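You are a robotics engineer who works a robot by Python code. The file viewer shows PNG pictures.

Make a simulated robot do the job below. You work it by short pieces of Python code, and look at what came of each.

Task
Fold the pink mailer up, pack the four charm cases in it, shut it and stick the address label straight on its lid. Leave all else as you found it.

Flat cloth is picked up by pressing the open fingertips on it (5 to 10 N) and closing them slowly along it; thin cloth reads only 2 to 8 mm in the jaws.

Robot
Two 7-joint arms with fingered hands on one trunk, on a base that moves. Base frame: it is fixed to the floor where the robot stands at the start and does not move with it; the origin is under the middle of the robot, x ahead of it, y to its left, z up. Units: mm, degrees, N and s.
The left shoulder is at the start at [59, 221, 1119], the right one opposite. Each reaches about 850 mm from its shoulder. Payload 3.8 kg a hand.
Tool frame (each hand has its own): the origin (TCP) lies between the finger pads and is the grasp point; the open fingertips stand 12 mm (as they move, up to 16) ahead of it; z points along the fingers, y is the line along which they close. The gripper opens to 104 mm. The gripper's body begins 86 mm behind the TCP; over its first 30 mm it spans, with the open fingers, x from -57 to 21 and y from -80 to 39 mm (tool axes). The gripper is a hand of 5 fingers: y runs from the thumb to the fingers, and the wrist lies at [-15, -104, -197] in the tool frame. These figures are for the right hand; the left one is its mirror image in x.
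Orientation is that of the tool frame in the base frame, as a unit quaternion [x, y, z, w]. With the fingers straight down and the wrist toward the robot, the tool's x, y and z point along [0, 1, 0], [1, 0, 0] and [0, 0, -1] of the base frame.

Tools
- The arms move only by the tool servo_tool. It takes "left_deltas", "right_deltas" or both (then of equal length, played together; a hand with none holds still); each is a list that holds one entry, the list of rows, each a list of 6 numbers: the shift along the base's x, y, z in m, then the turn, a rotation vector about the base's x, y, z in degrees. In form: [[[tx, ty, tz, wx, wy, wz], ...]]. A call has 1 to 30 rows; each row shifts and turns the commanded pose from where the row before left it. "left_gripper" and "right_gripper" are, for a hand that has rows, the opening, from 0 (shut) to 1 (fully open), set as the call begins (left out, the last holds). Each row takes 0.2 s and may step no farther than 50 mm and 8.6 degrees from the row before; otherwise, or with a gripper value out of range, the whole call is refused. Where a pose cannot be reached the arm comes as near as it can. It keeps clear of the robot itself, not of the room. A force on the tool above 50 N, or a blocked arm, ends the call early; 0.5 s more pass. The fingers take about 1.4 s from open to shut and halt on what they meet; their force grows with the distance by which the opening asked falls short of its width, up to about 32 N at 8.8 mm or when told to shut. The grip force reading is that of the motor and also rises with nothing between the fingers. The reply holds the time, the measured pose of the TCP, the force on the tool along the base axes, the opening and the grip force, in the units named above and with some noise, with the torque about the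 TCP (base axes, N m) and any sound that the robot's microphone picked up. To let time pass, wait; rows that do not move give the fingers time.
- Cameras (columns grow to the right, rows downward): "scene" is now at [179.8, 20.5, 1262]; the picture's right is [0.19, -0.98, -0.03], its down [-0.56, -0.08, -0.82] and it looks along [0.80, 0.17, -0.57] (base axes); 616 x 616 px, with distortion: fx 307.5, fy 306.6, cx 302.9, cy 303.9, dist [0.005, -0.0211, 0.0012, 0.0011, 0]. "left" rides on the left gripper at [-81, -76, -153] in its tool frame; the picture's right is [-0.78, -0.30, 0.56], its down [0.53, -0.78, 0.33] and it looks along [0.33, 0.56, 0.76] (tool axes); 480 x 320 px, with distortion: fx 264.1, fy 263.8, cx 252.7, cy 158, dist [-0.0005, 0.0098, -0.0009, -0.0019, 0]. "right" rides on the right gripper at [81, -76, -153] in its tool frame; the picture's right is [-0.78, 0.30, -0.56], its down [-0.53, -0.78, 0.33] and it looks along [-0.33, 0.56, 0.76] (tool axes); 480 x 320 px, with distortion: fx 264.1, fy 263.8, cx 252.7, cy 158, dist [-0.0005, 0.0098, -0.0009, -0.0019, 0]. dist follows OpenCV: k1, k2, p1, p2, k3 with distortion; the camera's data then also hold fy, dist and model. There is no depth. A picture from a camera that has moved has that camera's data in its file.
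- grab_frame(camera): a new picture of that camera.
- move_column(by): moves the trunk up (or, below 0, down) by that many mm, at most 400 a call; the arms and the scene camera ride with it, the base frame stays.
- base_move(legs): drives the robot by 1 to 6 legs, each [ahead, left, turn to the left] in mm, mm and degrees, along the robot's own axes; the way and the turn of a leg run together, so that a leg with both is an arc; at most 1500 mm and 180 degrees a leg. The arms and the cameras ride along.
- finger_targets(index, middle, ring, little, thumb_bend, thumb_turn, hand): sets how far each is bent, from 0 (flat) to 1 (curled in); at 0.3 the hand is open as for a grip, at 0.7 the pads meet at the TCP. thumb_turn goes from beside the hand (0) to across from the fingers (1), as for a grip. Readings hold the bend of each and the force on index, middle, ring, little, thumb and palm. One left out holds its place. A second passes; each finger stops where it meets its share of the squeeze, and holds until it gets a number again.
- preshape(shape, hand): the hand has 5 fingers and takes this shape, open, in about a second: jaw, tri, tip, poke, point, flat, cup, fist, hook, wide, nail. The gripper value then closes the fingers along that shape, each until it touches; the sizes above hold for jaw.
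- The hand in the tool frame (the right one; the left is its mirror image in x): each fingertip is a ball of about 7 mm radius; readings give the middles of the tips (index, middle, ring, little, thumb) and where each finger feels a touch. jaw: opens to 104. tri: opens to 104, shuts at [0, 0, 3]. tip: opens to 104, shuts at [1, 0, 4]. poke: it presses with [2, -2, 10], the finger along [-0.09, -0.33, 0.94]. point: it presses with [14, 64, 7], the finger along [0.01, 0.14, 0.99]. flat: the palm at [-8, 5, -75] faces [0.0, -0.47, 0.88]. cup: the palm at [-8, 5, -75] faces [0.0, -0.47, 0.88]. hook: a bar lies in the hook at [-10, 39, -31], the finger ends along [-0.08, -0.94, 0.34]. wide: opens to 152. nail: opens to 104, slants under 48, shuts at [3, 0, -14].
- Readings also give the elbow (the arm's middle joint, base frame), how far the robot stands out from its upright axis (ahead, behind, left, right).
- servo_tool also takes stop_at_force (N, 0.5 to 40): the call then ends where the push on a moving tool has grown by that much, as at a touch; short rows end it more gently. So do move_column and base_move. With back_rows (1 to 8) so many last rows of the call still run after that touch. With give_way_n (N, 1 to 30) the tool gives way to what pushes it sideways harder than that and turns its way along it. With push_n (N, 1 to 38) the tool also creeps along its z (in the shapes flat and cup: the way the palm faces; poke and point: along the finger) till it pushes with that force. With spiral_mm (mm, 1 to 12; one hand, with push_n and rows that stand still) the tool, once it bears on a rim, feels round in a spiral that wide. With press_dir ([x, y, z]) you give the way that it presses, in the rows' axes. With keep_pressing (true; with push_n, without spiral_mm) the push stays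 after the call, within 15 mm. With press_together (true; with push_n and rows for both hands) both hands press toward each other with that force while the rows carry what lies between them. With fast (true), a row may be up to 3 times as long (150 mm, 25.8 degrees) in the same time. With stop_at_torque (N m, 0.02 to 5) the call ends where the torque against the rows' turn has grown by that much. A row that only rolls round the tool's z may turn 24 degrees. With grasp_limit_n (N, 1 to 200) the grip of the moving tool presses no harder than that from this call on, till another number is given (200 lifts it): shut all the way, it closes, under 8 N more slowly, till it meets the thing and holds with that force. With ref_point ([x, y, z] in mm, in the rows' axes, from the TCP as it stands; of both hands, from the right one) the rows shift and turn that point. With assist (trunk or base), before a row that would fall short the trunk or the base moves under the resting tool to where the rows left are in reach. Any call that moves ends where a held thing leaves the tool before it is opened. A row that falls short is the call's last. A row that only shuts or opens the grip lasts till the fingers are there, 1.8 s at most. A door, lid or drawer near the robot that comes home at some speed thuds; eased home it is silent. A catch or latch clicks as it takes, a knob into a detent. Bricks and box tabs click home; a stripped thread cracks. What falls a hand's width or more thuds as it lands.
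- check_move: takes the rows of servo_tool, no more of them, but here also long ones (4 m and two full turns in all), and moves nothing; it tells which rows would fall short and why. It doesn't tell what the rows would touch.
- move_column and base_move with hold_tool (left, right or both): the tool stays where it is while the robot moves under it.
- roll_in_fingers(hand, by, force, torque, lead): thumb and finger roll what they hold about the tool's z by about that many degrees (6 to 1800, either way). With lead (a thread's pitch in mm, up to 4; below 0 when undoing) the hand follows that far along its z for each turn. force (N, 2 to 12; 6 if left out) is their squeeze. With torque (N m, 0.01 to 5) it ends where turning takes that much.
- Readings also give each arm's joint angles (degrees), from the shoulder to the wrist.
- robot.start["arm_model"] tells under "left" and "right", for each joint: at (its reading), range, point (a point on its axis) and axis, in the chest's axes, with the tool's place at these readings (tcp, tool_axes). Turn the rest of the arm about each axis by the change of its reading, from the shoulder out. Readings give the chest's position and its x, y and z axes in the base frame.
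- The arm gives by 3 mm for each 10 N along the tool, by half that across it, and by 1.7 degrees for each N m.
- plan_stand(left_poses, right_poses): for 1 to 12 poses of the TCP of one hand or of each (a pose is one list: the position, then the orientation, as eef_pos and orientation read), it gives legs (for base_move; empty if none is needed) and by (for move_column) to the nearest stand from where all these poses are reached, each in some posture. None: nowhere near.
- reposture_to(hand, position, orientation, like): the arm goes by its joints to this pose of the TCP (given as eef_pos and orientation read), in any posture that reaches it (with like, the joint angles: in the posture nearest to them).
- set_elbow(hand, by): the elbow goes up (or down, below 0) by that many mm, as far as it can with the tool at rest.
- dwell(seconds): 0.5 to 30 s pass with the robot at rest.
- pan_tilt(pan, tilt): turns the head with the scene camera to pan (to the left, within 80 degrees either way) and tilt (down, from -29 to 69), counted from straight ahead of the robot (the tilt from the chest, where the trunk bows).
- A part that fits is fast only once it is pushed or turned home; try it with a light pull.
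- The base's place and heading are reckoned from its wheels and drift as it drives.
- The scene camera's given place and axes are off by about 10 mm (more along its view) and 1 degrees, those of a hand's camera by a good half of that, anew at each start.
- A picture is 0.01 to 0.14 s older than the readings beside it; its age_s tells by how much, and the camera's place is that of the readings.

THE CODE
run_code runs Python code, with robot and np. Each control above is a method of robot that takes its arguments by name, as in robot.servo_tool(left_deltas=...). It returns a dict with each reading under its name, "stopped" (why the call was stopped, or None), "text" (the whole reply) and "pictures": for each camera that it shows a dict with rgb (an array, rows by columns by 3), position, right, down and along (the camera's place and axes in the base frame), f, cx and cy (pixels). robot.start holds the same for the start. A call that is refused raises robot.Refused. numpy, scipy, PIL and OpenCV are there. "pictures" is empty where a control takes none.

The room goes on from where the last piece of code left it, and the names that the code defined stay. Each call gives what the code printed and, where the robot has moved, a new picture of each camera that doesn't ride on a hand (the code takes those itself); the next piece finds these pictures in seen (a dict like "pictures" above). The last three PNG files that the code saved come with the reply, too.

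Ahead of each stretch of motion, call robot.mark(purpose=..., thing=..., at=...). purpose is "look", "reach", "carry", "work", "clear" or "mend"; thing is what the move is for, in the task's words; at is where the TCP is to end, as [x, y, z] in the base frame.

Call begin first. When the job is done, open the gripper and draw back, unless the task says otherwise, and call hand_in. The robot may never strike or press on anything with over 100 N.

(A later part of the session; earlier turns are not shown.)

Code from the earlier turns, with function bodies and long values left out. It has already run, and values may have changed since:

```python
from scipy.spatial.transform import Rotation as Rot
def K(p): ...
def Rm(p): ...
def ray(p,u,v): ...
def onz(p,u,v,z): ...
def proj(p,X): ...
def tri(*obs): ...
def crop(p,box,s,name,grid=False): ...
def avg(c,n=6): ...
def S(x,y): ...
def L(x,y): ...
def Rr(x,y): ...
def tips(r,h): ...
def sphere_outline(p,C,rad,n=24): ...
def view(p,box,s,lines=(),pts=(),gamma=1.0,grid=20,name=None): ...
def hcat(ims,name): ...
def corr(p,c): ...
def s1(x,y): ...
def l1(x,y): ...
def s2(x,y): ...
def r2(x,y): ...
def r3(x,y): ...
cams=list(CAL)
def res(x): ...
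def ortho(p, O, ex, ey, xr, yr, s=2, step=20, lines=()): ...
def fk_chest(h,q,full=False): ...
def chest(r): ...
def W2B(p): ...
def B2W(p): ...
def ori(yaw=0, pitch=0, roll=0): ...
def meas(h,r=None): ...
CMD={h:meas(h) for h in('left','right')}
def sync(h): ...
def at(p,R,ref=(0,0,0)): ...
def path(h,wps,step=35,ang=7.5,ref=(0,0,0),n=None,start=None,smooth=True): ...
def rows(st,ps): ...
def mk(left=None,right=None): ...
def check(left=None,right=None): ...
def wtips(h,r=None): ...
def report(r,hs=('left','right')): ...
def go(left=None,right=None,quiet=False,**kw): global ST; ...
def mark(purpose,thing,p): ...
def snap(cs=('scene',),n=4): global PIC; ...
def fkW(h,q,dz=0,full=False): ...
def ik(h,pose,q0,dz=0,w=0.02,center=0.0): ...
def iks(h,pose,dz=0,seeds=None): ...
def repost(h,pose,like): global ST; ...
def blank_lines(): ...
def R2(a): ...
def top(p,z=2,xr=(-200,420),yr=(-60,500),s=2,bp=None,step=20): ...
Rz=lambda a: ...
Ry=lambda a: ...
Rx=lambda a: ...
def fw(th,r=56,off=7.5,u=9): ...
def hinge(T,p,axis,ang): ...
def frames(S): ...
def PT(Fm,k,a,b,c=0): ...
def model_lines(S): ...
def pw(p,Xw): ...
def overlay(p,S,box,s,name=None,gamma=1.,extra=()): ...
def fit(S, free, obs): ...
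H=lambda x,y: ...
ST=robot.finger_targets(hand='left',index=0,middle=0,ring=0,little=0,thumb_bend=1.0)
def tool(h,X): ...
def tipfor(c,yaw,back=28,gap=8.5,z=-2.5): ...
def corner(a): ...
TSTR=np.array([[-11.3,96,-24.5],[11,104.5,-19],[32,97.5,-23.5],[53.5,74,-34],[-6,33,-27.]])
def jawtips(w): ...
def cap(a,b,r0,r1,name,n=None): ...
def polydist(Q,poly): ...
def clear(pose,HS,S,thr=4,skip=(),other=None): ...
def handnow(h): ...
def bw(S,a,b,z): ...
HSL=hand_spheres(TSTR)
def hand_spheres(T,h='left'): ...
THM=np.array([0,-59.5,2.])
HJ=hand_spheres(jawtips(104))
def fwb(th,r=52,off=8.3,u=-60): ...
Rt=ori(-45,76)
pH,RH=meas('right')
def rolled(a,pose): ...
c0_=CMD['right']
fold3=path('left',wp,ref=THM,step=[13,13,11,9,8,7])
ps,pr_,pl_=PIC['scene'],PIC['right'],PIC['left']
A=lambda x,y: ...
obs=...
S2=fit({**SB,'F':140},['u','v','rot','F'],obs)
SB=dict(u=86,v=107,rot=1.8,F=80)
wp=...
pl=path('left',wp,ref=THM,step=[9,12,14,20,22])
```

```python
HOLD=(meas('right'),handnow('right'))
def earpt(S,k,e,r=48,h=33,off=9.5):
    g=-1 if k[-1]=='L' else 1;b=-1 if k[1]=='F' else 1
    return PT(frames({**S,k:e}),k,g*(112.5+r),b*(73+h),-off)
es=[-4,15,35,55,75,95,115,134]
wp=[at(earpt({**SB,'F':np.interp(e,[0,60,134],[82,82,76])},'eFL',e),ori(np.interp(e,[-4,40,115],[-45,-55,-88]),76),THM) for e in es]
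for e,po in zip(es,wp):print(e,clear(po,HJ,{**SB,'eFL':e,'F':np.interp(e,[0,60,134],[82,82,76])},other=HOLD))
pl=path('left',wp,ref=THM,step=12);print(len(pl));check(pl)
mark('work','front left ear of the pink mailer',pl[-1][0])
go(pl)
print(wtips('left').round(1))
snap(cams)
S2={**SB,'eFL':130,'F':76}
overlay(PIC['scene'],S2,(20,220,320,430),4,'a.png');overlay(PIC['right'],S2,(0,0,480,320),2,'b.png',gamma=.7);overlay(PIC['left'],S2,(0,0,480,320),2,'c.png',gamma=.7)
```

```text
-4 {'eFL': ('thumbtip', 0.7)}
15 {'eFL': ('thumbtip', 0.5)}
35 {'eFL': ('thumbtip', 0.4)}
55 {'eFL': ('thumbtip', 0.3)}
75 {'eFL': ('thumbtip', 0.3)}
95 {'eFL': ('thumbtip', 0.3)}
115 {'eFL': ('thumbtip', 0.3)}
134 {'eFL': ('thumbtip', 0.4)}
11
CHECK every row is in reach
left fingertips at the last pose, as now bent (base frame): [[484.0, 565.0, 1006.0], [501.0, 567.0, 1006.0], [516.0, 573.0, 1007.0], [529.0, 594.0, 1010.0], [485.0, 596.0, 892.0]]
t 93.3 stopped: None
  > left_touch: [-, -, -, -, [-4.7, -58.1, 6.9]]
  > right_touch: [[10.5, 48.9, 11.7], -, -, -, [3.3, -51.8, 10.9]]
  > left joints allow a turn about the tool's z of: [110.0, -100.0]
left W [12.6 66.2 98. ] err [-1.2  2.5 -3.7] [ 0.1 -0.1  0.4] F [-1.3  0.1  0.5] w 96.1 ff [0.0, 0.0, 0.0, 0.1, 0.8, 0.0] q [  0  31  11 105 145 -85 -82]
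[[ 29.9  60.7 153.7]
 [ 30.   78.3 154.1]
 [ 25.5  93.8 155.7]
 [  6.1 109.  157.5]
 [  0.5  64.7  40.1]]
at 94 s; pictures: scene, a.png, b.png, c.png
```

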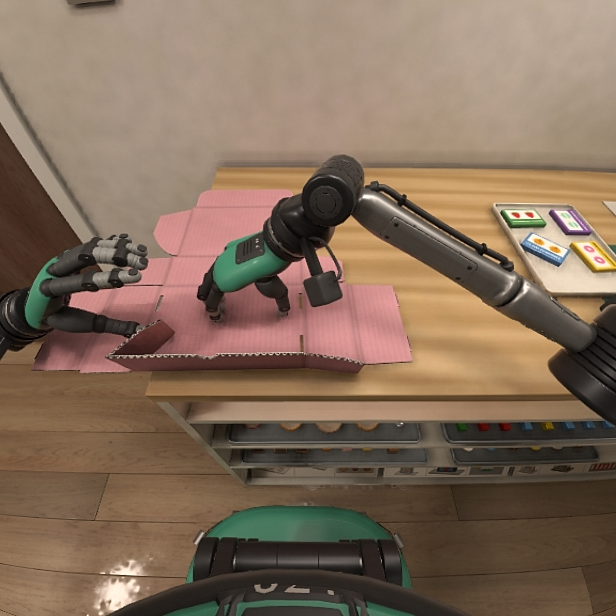

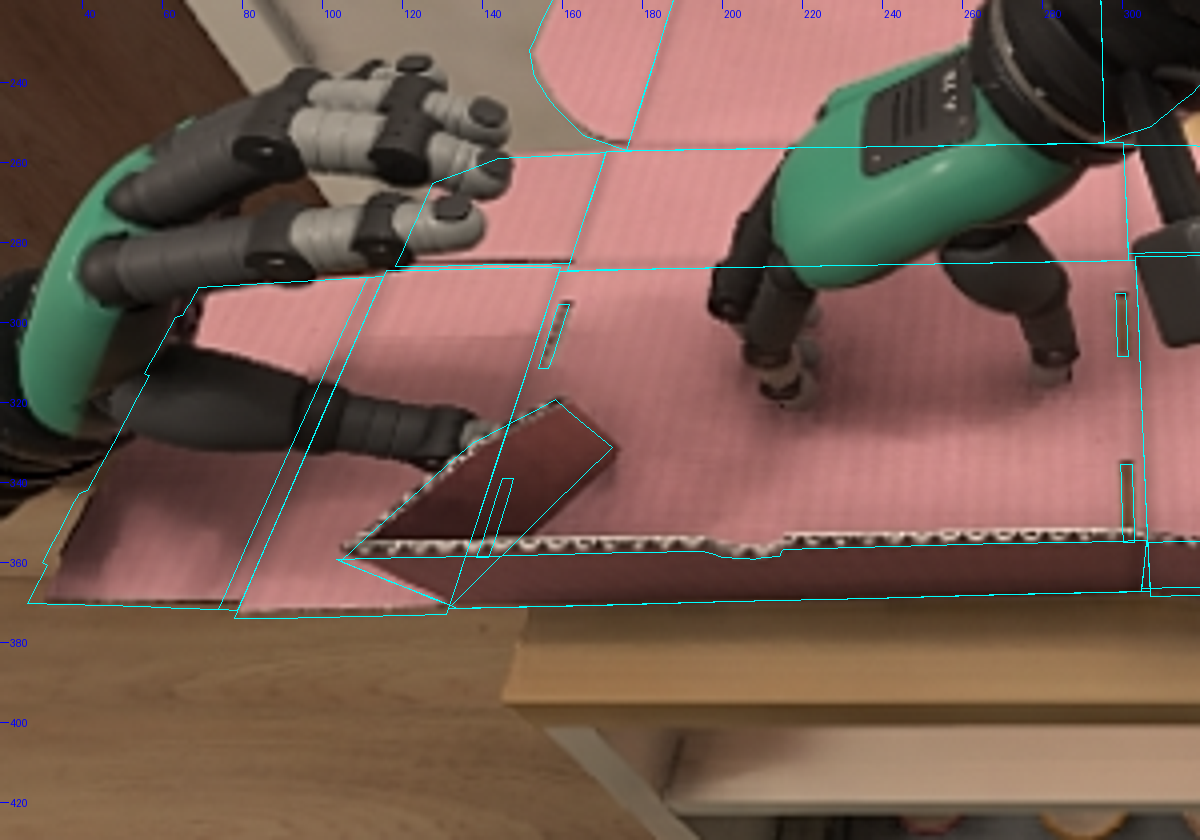

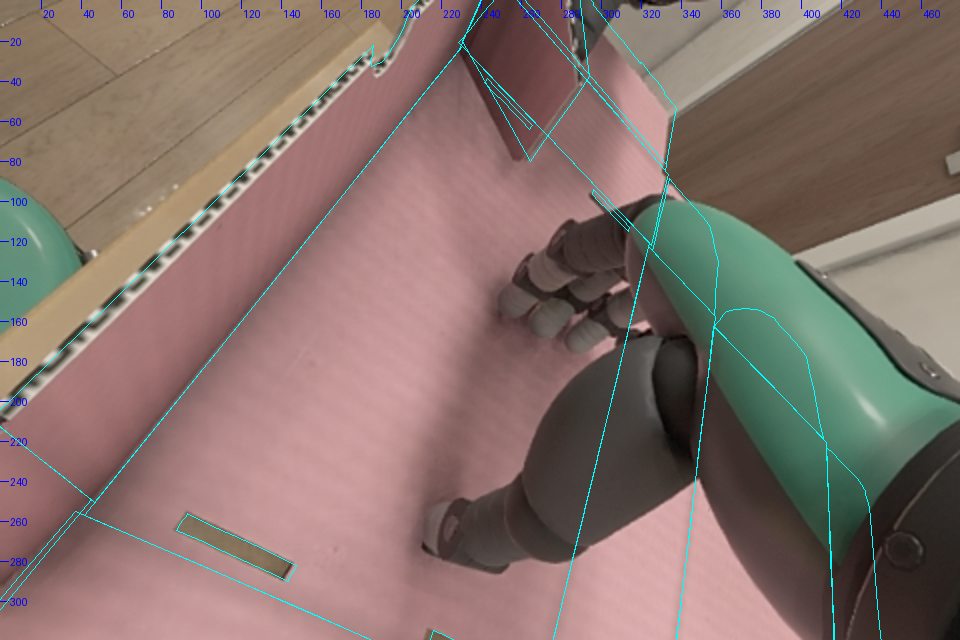

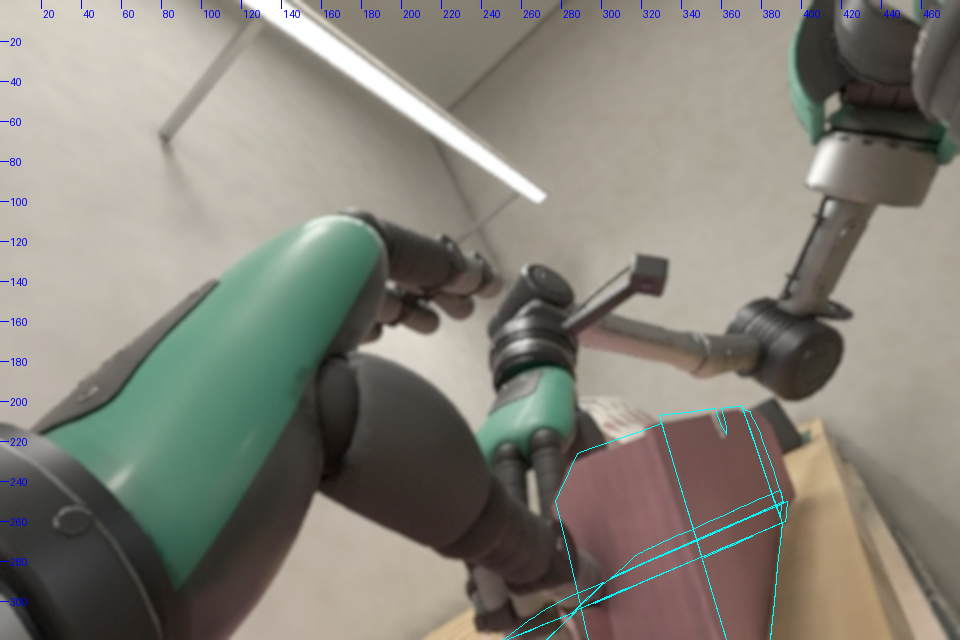

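```python
Re=ori(-90,76)
go(path('left',[at(earpt({**SB,'F':77},'eFL',146,r=50),Re,THM)],ref=THM,step=6))
snap(cams);S2={**SB,'eFL':143,'F':77}
overlay(PIC['scene'],S2,(60,280,260,400),5,'a.png')
wp=[at(earpt({**SB,'F':80},'eFL',e,r=r_,off=o),Re,THM) for e,r_,o in[(125,48,10),(100,48,10),(80,50,16)]]+[at(bw(SB,-165,-12,42),Re,THM)]
mark('clear','front left ear of the pink mailer',wp[-1][0])
go(path('left',wp,ref=THM,step=16))
snap(cams);S2={**SB,'eFL':84,'F':80}
overlay(PIC['scene'],S2,(60,280,260,400),5,'b.png');overlay(PIC['right'],S2,(120,0,400,160),4,'c.png',gamma=.7)
```

```text
t 94.7 stopped: None
  > left_touch: [-, -, -, -, [-5.9, -61.3, 5.1]]
  > right_touch: [[10.7, 48.8, 11.2], -, -, -, [3.0, -51.6, 10.8]]
  > left joints allow a turn about the tool's z of: [110.0, -100.0]
left W [23.  61.2 98. ] err [-0.6  2.1 -1.9] [ 0.1 -0.   0.4] F [-0.5 -0.2 -0.2] w 101.5 ff [0.0, 0.1, 0.0, 0.0, 0.6, 0.0] q [  1  31   9 106 144 -86 -82]
t 96.6 stopped: None
  > right_touch: [[10.7, 49.8, 11.4], -, -, -, [3.1, -52.2, 11.2]]
  > left joints allow a turn about the tool's z of: [70.0, -260.0]
left W [-67.8  93.7 100.4] err [-1.7  3.9  0.2] [ 0.2 -0.2  0.6] F [ 0.1  0.2 -0.4] w 100.0 ff [0.0, 0.0, 0.0, 0.0, 0.1, 0.1] q [ 10  36  12  88 150 -97 -81]
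at 97 s; pictures: scene, a.png, b.png, c.png
```

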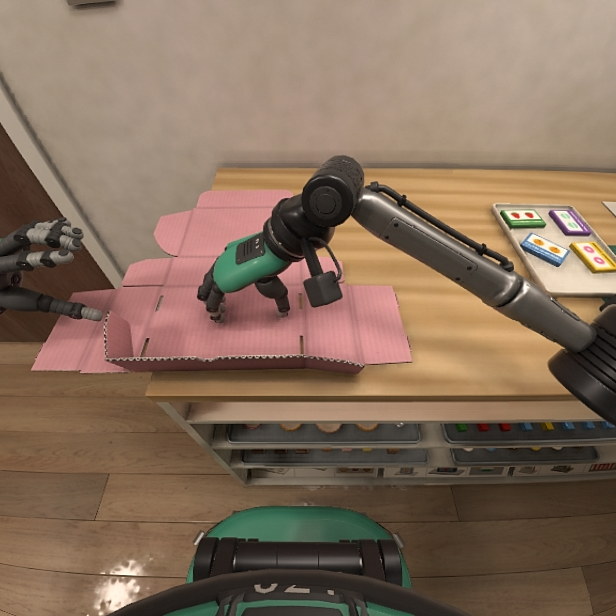

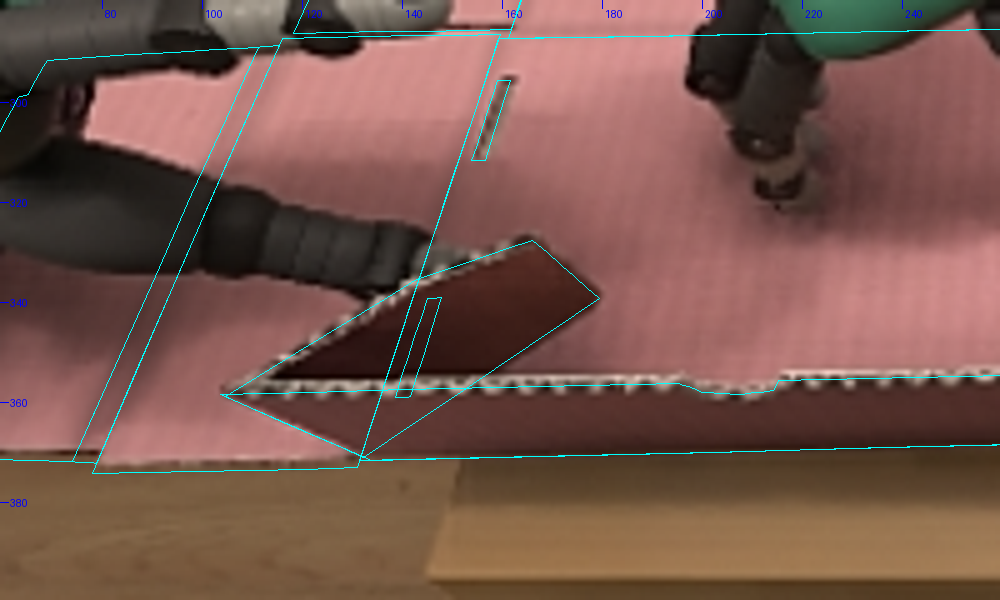

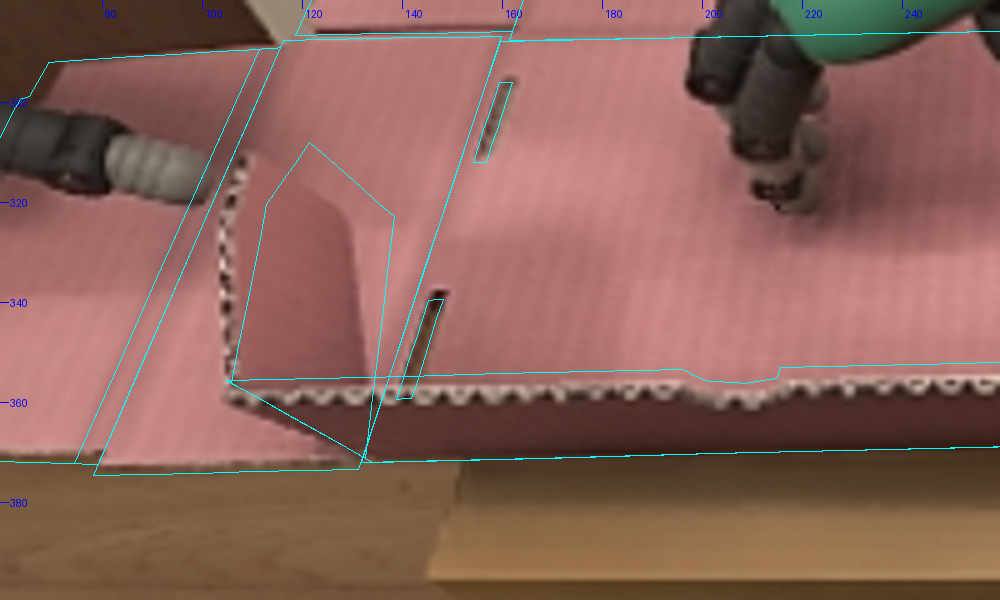

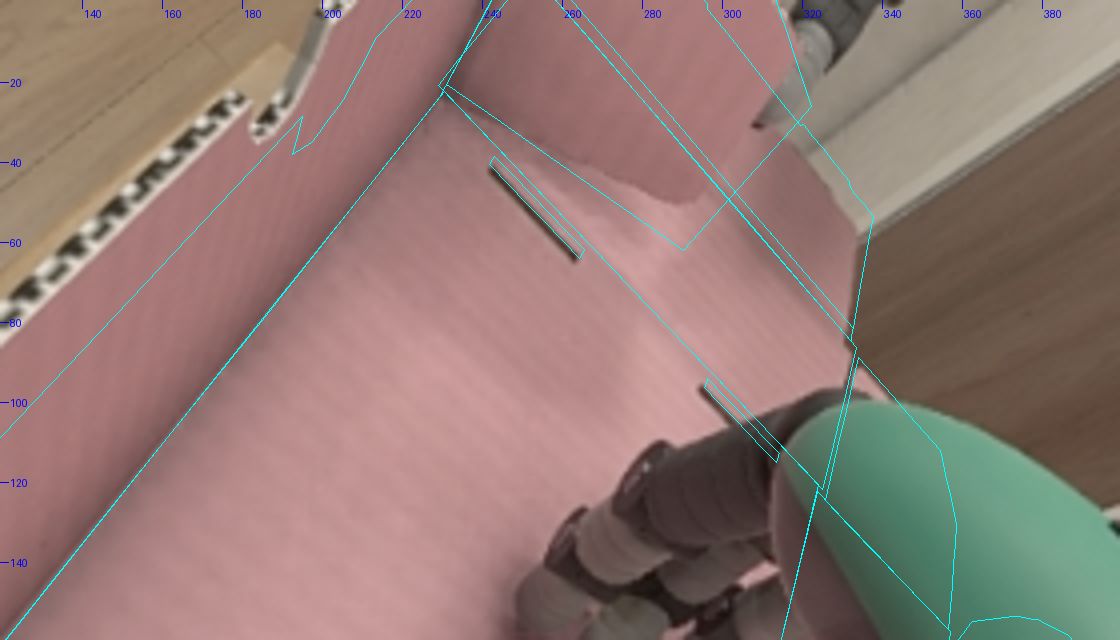

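```python
ps,pr_=PIC['scene'],PIC['right']
def Cr(box,s): return lambda x,y:(box[0]+x/s-.5,box[1]+y/s-.5)
A=Cr((60,280),5);Bq=Cr((120,0),4)
obs=[(ps,'floor',-109,55,*A(510,77)),(ps,'floor',-109,24,*A(485,158)),(ps,'floor',-109,-24,*A(441,292)),(ps,'F',-112.5,-142.5,*A(228,395)),(ps,'F',11,-142.5,*A(782,389)),(ps,'eFL',-182,-124,*A(250,148)),(ps,'eFL',-158,-138,*A(228,220)),(ps,'eFL',-182,-77,*A(347,213)),
(pr_,'floor',-109,-55,*Bq(491,165)),(pr_,'floor',-109,-24,*Bq(579,258)),(pr_,'eFL',-182,-77,*Bq(688,207)),(pr_,'F',11,-142.5,*Bq(248,112))]
SB=fit({**SB,'eFL':73,'F':77},['u','v','rot','F','eFL'],obs)
print(PT(frames(SB),'eFL',-182,-77),PT(frames(SB),'eFL',-158,-138))
```

```text
rms 1.21 {'u': 87.9, 'v': 108.2, 'rot': 2.1, 'F': 75.2, 'eFL': 73.8}
[-43.5332279   94.01456935  22.3854252 ] [-35.48680896  56.44033131  75.49316266]
at 97 s; pictures: none, as the robot has not moved
```

```python
SB.update(u=87.3,v=107.8,rot=2.0,F=76,iL=-4)
HR=handnow('right')
for lean,vb in[(-33,-12),(-38,-8),(-42,-4)]:
    Rh=ori(92,0,lean);Rh=Rot.from_rotvec(Rh[:,0]*0).as_matrix()@Rh
    po=(bw(SB,35,vb,13),Rh);T=po[0]+np.array(ST['right_fingertips'])@Rh.T
    print(lean,T[[0,4]].round(1).tolist(),[(B,clear(po,HR,{**SB,'B':B},thr=6,skip=('floor','table'))) for B in(122,130)])
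IDX=TSTR[0]
def bwb(th,r=55,off=9,u=-98):
    t=np.radians(th);return bw(SB,u,73+r*np.cos(t)+off*np.sin(t),1.5+r*np.sin(t)-off*np.cos(t))
HO=((bw(SB,35,-8,13),ori(92,0,-38)),HR)
ths=[0,10,25,40,55,70,85,100,115,130]
def bpose(t): return at(bwb(t,u=np.interp(t,[0,14,30],[-105,-105,-98])),ori(np.interp(t,[0,60],[-86,-90]),np.interp(t,[0,45,90,130],[29,22,8,-6]),np.interp(t,[0,30],[-4,0])),IDX)
for t in ths:print(t,clear(bpose(t),HSL,{**SB,'B':t},other=HO))
```

```text
-33 [[77.1, 91.7, 6.2], [168.5, 100.1, 10.0]] [(122, {}), (130, {'B': ('littletip', 5.3), 'lid': ('wrist', -14.4), 'tuck': ('wrist', -13.8), 'dR': ('wrist', -13.5)})]
-38 [[76.9, 96.3, 5.9], [168.4, 104.3, 10.2]] [(122, {}), (130, {'B': ('littletip', 3.8), 'lid': ('palm', -6.1), 'tuck': ('wrist', -3.8), 'dR': ('wrist', -3.7)})]
-42 [[76.7, 100.8, 5.7], [168.2, 108.5, 10.3]] [(122, {'F': ('palm', 3.2)}), (130, {'F': ('palm', 3.2), 'B': ('littletip', 2.2), 'lid': ('palm', -3.4), 'tuck': ('wrist', 3.8), 'dR': ('wrist', 3.6)})]
0 {'B': ('indextip', -2.7), 'lid': ('middletip', -0.6), 'eBL': ('index', -9.2), 'dL': ('ring', -7.6)}
10 {'B': ('indextip', -2.9), 'lid': ('middletip', 2.4), 'eBL': ('index', -8.4), 'dL': ('middle', -3.6)}
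25 {'B': ('index', -5.0), 'eBL': ('index', -8.2), 'dL': ('middle', -1.5)}
40 {'B': ('index', -6.1), 'lid': ('index', 3.7), 'eBL': ('index', -8.3), 'dL': ('middle', 2.3)}
55 {'B': ('index', -4.8), 'lid': ('index', 2.1), 'eBL': ('index', -7.5), 'dL': ('index', 1.1)}
70 {'B': ('index', -2.9), 'lid': ('index', 1.4), 'eBL': ('index', -3.9), 'dL': ('index', -1.8)}
85 {'B': ('index', -0.2), 'lid': ('index', 2.3), 'eBL': ('index', 0.1), 'dL': ('index', -0.7)}
100 {'B': ('indextip', 1.1), 'eBL': ('thumb', -1.9), 'dL': ('index', 3.6)}
115 {'B': ('indextip', 1.1), 'eBL': ('thumb', 0.1)}
130 {'B': ('indextip', 1.1)}
at 97 s; pictures: none, as the robot has not moved
```

```python
FL=[83.6,90.5,87,73];HSL=hand_spheres(TSTR)
sync('right');sync('left')
Rh=ori(92,3,-38);hold=(bw(SB,35,-8,20),Rh)
p0,R0=CMD['left']
pl=path('left',[at((-130,170,95),ori(-76,45),IDX),at((-128,232,30),ori(-68,31,-2),IDX),at((-118,234,-24),ori(-68,29,-4),IDX)],ref=IDX,step=[35,30,25])
pr=path('right',[(CMD['right'][0]+[0,0,9],CMD['right'][1]),hold],step=[9,4],n=len(pl))
for po in pl:print(clear(po,HSL,SB,thr=8),end=' ')
pin=path('left',[at((-60,232,-23),ori(-79,29,-4),IDX),at(bwb(0,u=-105)+[0,0,-11],ori(-86,29,-4),IDX)],ref=IDX,step=[25,14],start=pl[-1])
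print();
for po in pin:print(clear(po,HSL,SB,thr=8),end=' ')
fold=path('left',[bpose(t) for t in ths],ref=IDX,step=8,start=pin[-1])
print(len(pl),len(pin),len(fold));check(pl,pr);check(pl+pin+fold[1::2])
```

```text
{} {} {} {} {} {} {} {} {} {} 
{} {} {'eBL': ('index', 6.4)} {'eBL': ('index', 5.2)} {'eBL': ('index', 3.6)} {'eBL': ('index', 1.6), 'dL': ('ring', 5.9), 'table': ('middletip', 6.6)} 10 6 18
CHECK every row is in reach
left fingertips at the last pose, as now bent (base frame): [[628.0, 751.0, 782.0], [643.0, 758.0, 780.0], [656.0, 768.0, 782.0], [666.0, 786.0, 797.0], [578.0, 841.0, 725.0]]
right fingertips at the last pose, as now bent (base frame): [[525.0, 523.0, 854.0], [538.0, 525.0, 864.0], [548.0, 526.0, 877.0], [552.0, 528.0, 898.0], [546.0, 434.0, 854.0]]
CHECK every row is in reach
left fingertips at the last pose, as now bent (base frame): [[564.0, 658.0, 874.0], [581.0, 659.0, 873.0], [597.0, 661.0, 877.0], [613.0, 663.0, 896.0], [554.0, 774.0, 888.0]]
at 97 s; pictures: scene
```

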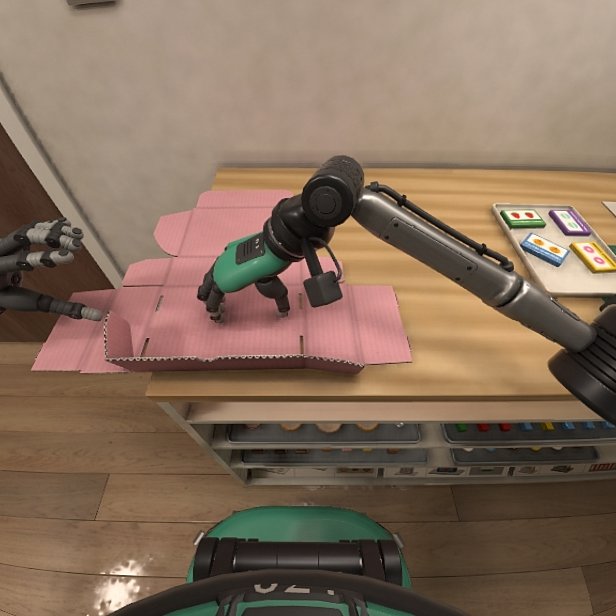

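```python
def synccmd(h,keepR=False):
    r=robot.check_move(**{h+'_deltas':[[[0,0,0,0,0,0]]]})
    X=B2W(np.array(r[h+' fingertips at the last pose, as now bent (base frame)'],float));T=np.array(ST[h+'_fingertips'],float)
    R=CMD[h][1] if keepR else meas(h)[1]
    p=(X-T@R.T).mean(0);print(h,'cmd-meas',(p-meas(h)[0]).round(1),'resid',np.abs(X-T@R.T-p).max().round(1));CMD[h]=(p,R)
synccmd('left');synccmd('right')
mark('reach','back wall of the pink mailer',pin[-1][0])
ST=robot.finger_targets(hand='left',index=0,middle=0,ring=0,little=0,thumb_bend=1.0)
hold=(bw(SB,35,-8,21),Rh)
pl=path('left',[at((-130,170,95),ori(-76,45),IDX),at((-128,232,30),ori(-68,31,-2),IDX),at((-118,234,-24),ori(-68,29,-4),IDX)],ref=IDX,step=[35,30,25])
pr=path('right',[(np.r_[CMD['right'][0][:2],22],CMD['right'][1]),hold],step=[9,4],n=len(pl))
go(pl,pr)
print(wtips('right').round(1))
h0=(hold[0]-[0,0,4],Rh)
go(right=[h0]*6,push_n=27,press_dir=[0,0,-1],keep_pressing=True)
print(wtips('right').round(1),wtips('left').round(1),ST['left_fingertips'])
snap(cams)
overlay(PIC['scene'],SB,(20,180,420,430),3,'a.png');overlay(PIC['left'],SB,(0,0,480,320),2,'c.png',gamma=.7)
```

```text
left cmd-meas [ 1.3 -1.5 -1.7] resid 0.8
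right cmd-meas [  0.2  -0.4 -11.6] resid 0.8
t 101.0 stopped: None
  > left joints allow a turn about the tool's z of: [30.0, -70.0]
  > right joints allow a turn about the tool's z of: [110.0, -220.0]
left W [-188.   213.8  -93.5] err [-0.7  0.8 -0.9] [-0.3 -0.1 -0.1] F [-0.1 -0.7  0.8] w 55.7 ff [0.1, 0.0, 0.1, 0.0, 0.1, 0.1] q [ 35  46 -10  52 113 -87 -93]
right W [121.7 101.   22.4] err [-0.9 -0.   1.4] [-0.3  0.2 -0.4] F [-0.1 -0.1  1.2] w 75.9 ff [0.1, 0.0, 0.1, 0.0, 0.0, 0.1] q [ 54  33 -67 132  31 -62 -19]
[[ 75.9  95.1  17.4]
 [ 76.2 109.8  28.2]
 [ 76.4 119.9  41.3]
 [ 75.4 124.1  62.6]
 [167.2 105.5  17.5]]
t 102.7 stopped: None
  > left_mean force: [-0.15, -0.13, 0.12]
  > right_mean force: [-2.91, -2.09, 21.24]
  > right_touch: [[5.6, 49.8, 10.8], -, -, -, [-2.3, -53.2, 9.8]]
  > right joints allow a turn about the tool's z of: [100.0, -220.0]
right W [120.8  99.1  12.9] err [-1.8 -1.9 -4.1] [ 0.9  0.9 -0.3] F [ 4.6 -3.  28.2] w 75.2 ff [15.0, 0.0, 0.0, 0.0, 13.5, 0.1] q [ 52  34 -68 131  28 -60 -19]
[[ 75.9  97.   10.3]
 [ 75.4 107.7  19.4]
 [ 75.7 117.5  32.7]
 [ 74.9 121.2  54.1]
 [167.3 107.7  12.4]] [[-116.8  233.7  -20.6]
 [-116.4  258.3  -24.4]
 [-132.7  275.3  -26.4]
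 [-164.3  283.   -26.3]
 [-169.3  212.7  -62.6]] [[-11.7, 98.1, -26.3], [11.2, 105.4, -19.8], [33.2, 97.6, -23.7], [52.1, 75.2, -37.8], [-8.4, 28.3, -17.1]]
at 103 s; pictures: scene, a.png, c.png
```

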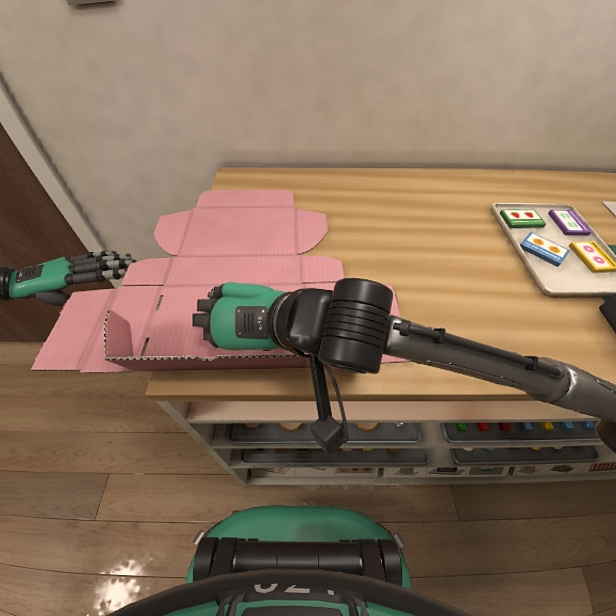

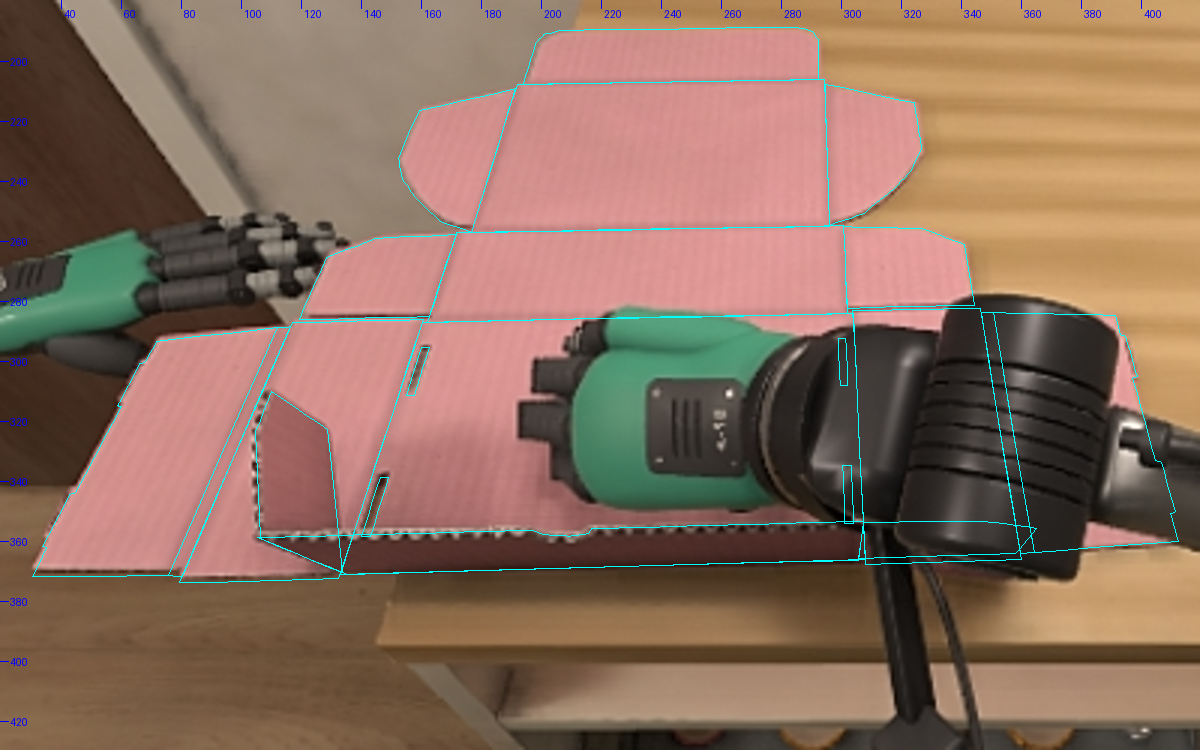

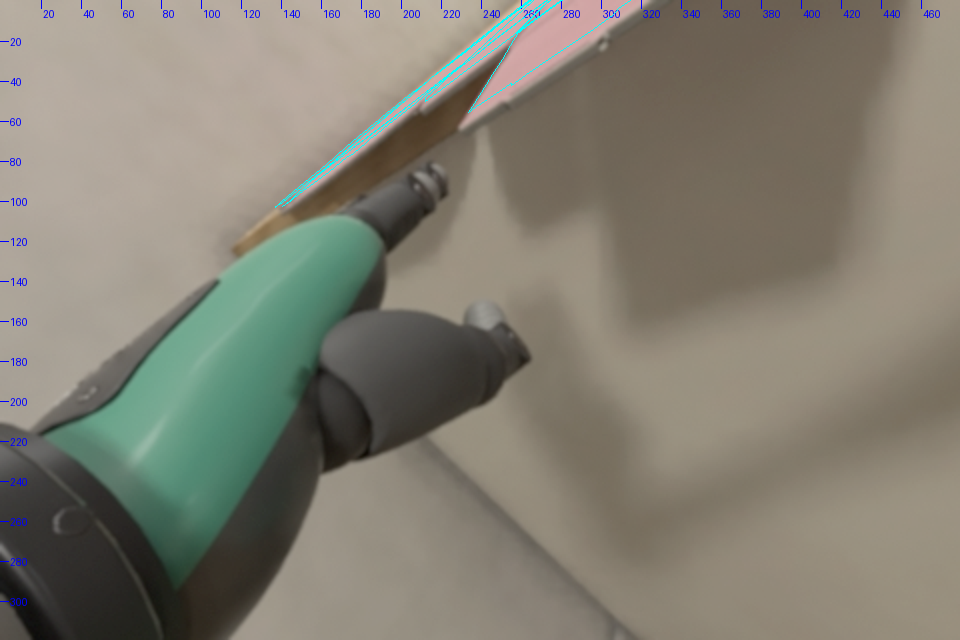

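```python
TSTR=np.array([[-11.6,97.5,-26],[11,105.4,-19.8],[33,97.6,-23.7],[52.5,75,-37.5],[-8.4,28.3,-17]]);IDX=TSTR[0];HSL=hand_spheres(TSTR)
def bpose(t): return at(bwb(t,u=np.interp(t,[0,14,30],[-104,-104,-97])),ori(np.interp(t,[0,60],[-86,-90]),np.interp(t,[0,45,90,130],[29,21,6,-9]),np.interp(t,[0,30],[-4,0])),IDX)
pin=path('left',[at((-60,232,-23),ori(-79,29,-4),IDX),at(bwb(0,u=-104)+[0,0,-10],ori(-86,29,-4),IDX)],ref=IDX,step=[25,14])
f1=path('left',[bpose(t) for t in(0,10,25,40,55)],ref=IDX,step=8,start=pin[-1])
check(pin+f1)
mark('work','back wall of the pink mailer',bpose(130)[0])
go(pin+f1)
print(wtips('left').round(1),bwb(55,u=-97))
snap(cams)
overlay(PIC['scene'],{**SB,'B':53},(20,100,420,400),3,'a.png');overlay(PIC['left'],{**SB,'B':53},(0,0,480,320),2,'c.png',gamma=.7)
```

```text
CHECK every row is in reach
left fingertips at the last pose, as now bent (base frame): [[633.0, 628.0, 892.0], [657.0, 622.0, 887.0], [678.0, 634.0, 889.0], [694.0, 661.0, 895.0], [628.0, 692.0, 862.0]]
t 106.2 stopped: None
  > left_touch: [[-18.1, 85.0, -38.2], -, -, -, -]
  > right_touch: [[3.5, 47.5, 10.0], -, -, -, [-4.1, -51.9, 10.2]]
  > left joints allow a turn about the tool's z of: [90.0, -240.0]
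left W [-98.5 227.4 -12. ] err [0.1 0.  1. ] [-0.5  0.3  0.8] F [-1.   4.6 -0.2] w 52.7 ff [4.2, 0.1, 0.0, 0.0, 0.0, 0.0] q [ 48  44 -19  68 102 -96 -83]
[[-14.1 217.9  38.3]
 [ -2.3 241.   38.5]
 [-13.1 262.7  39.5]
 [-39.  281.2  46.1]
 [-76.4 219.7  12.8]] [-13.54682952 216.26564314  41.39117451]
at 106 s; pictures: scene, a.png, c.png
```

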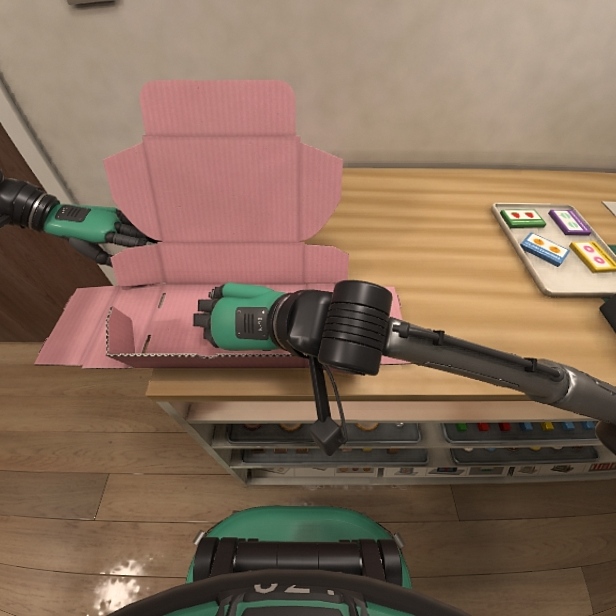

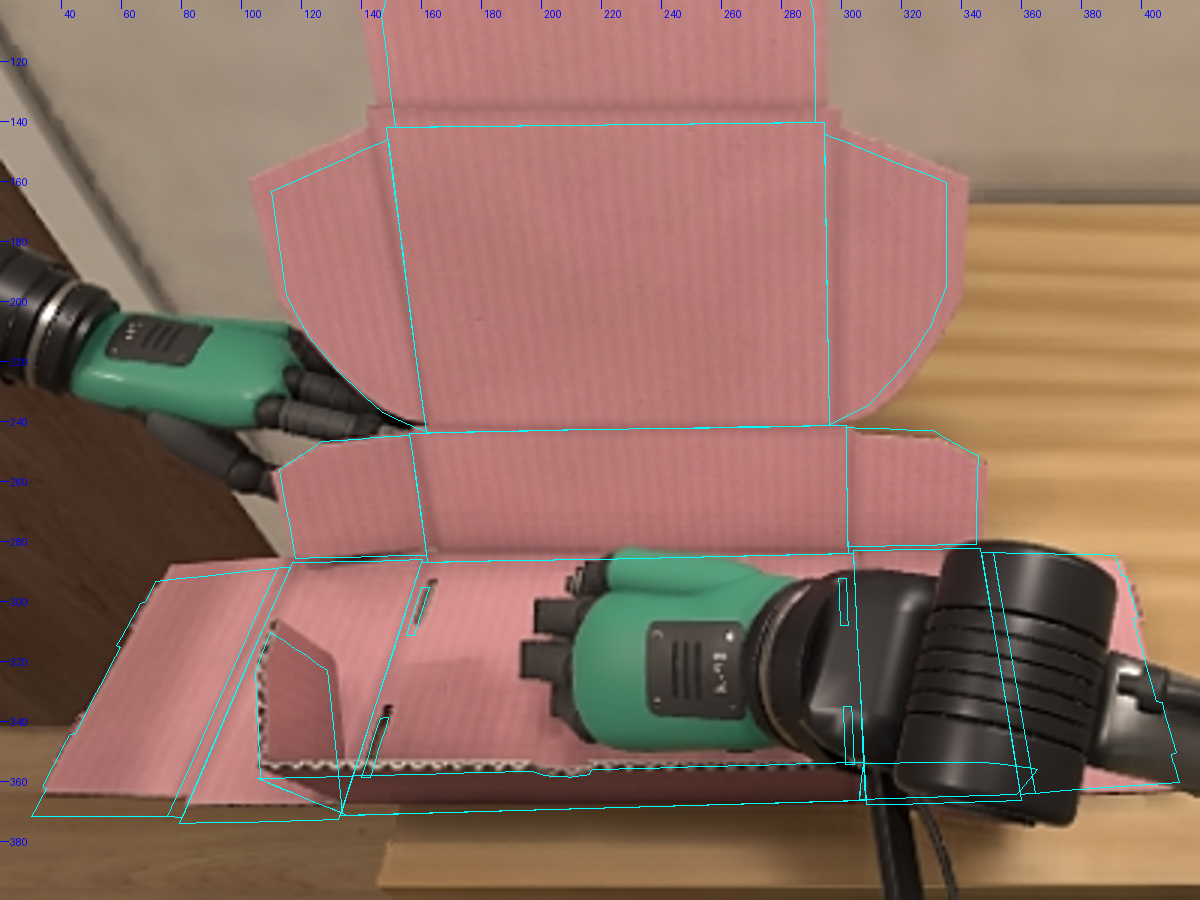

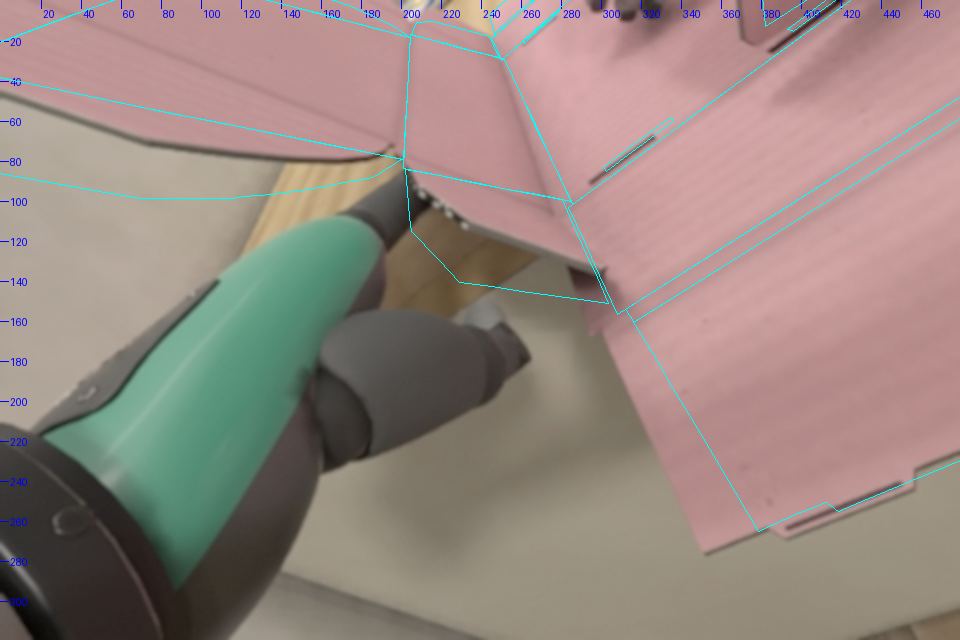

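```python
ps,pl_=PIC['scene'],PIC['left']
A=Cr((20,100),3)
obs=[(ps,'floor',-109,55,*A(434,579)),(ps,'floor',-109,24,*A(413,634)),(ps,'floor',-109,-24,*A(389,706)),(ps,'iR',257.5,68,*A(1117,558)),(ps,'F',-112.5,-142.5,*A(262,763)),
(ps,'lid',-104,141.5,*A(425,430)),(ps,'lid',104,141.5,*A(833,426)),(ps,'dL',-163,258,*A(249,179)),(ps,'dR',163,258,*A(969,178)),(ps,'eBR',182,124,*A(986,462)),(ps,'eBL',-182,124,*A(271,468)),
(pl_,'floor',-109,55,*H(591,182)),(pl_,'floor',-109,24,*H(654,137)),(pl_,'iL',-257.5,68,*H(706,554)),(pl_,'eBL',-182,77,*H(603,272)),(pl_,'eBL',-182,124,*H(468,228))]
S2=fit({**SB,'B':55,'lid':5,'eBL':12},['u','v','rot','B','lid','eBL','F','iL'],obs)
overlay(pl_,S2,(0,0,480,320),2,'c.png',gamma=.7)
```

```text
rms 1.24 {'u': 86.6, 'v': 112.5, 'rot': 0.3, 'B': 63.6, 'lid': -0.1, 'eBL': 12.8, 'F': 75.3, 'iL': -7.3}
at 106 s; pictures: c.png
```

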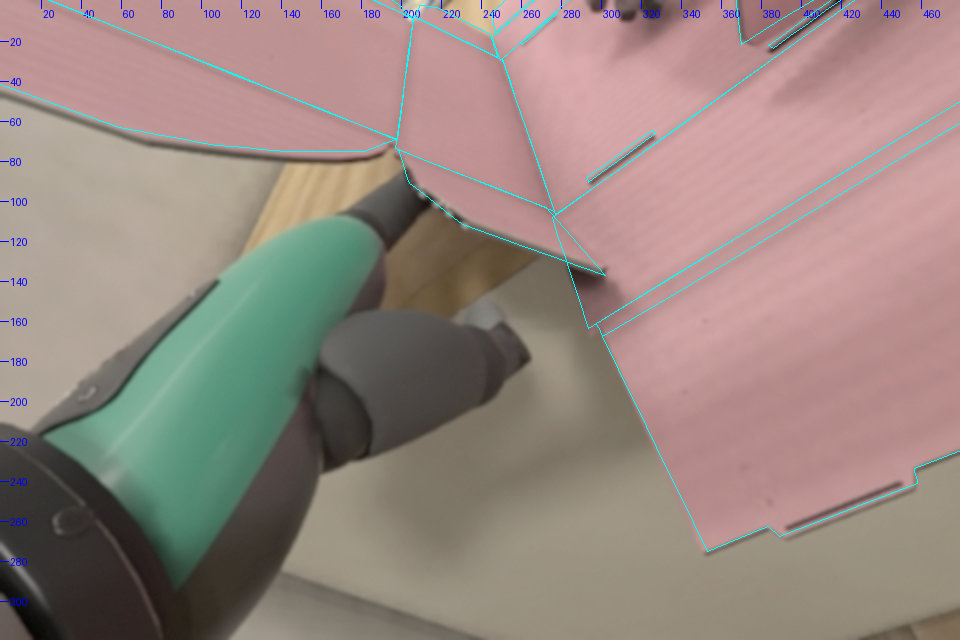

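```python
SB=S2
f2=path('left',[at(bwb(t,r=np.interp(t,[60,100],[50,55]),u=-96),ori(-91,np.interp(t,[55,90,130],[17,6,-9])),IDX) for t in(70,85,100,115,131)],ref=IDX,step=8)
HOLD=(meas('right'),handnow('right'))
print(clear(*HOLD,{**SB,'B':130},thr=6,skip=('floor','table')),clear(f2[-1],HSL,{**SB,'B':130,'eBL':5},other=HOLD))
check(f2)
go(f2)
report(ST,['right'])
print(wtips('left').round(1))
snap(cams)
overlay(PIC['scene'],{**SB,'B':128,'eBL':5},(0,100,420,420),3,'a.png');overlay(PIC['left'],{**SB,'B':128,'eBL':5},(0,0,480,320),2,'c.png',gamma=.7)
```

```text
{'F': ('palm', -0.1), 'lid': ('palm', 0.9), 'dR': ('wrist', 4.6)} {'B': ('indextip', 0.1)}
CHECK every row is in reach
left fingertips at the last pose, as now bent (base frame): [[574.0, 621.0, 896.0], [597.0, 611.0, 892.0], [618.0, 622.0, 897.0], [636.0, 644.0, 913.0], [569.0, 687.0, 901.0]]
t 108.7 stopped: None
  > left_touch: [[-18.2, 96.4, -19.7], -, -, -, -]
  > right_touch: [[4.2, 48.0, 10.8], -, -, -, [-4.3, -51.8, 9.8]]
  > left joints allow a turn about the tool's z of: [120.0, -140.0]
left W [-108.6  169.6   42.6] err [1.1 0.6 4.1] [ 0.  -0.5  0.5] F [0.4 2.7 2.6] w 53.1 ff [3.2, 0.0, 0.0, 0.1, 0.0, 0.0] q [ 48  57 -24  97  92 -99 -64]
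t 108.7 stopped: None
  > left_touch: [[-18.2, 96.4, -19.7], -, -, -, -]
  > right_touch: [[4.2, 48.0, 10.8], -, -, -, [-4.3, -51.8, 9.8]]
  > left joints allow a turn about the tool's z of: [120.0, -140.0]
right W [121.2  99.   10.8] err [-1.4 -2.1 -6.2] [ 0.9  1.1 -0.8] F [ 1.4 -3.1 26.2] w 75.6 ff [14.6, 0.1, 0.0, 0.1, 12.7, 0.0] q [ 52  34 -68 131  27 -60 -19]
[[-11.5 155.1  52.7]
 [  0.4 180.   46. ]
 [ -8.3 202.   51.6]
 [-28.2 221.   68.9]
 [-78.2 161.   55.3]]
at 109 s; pictures: scene, a.png, c.png
```

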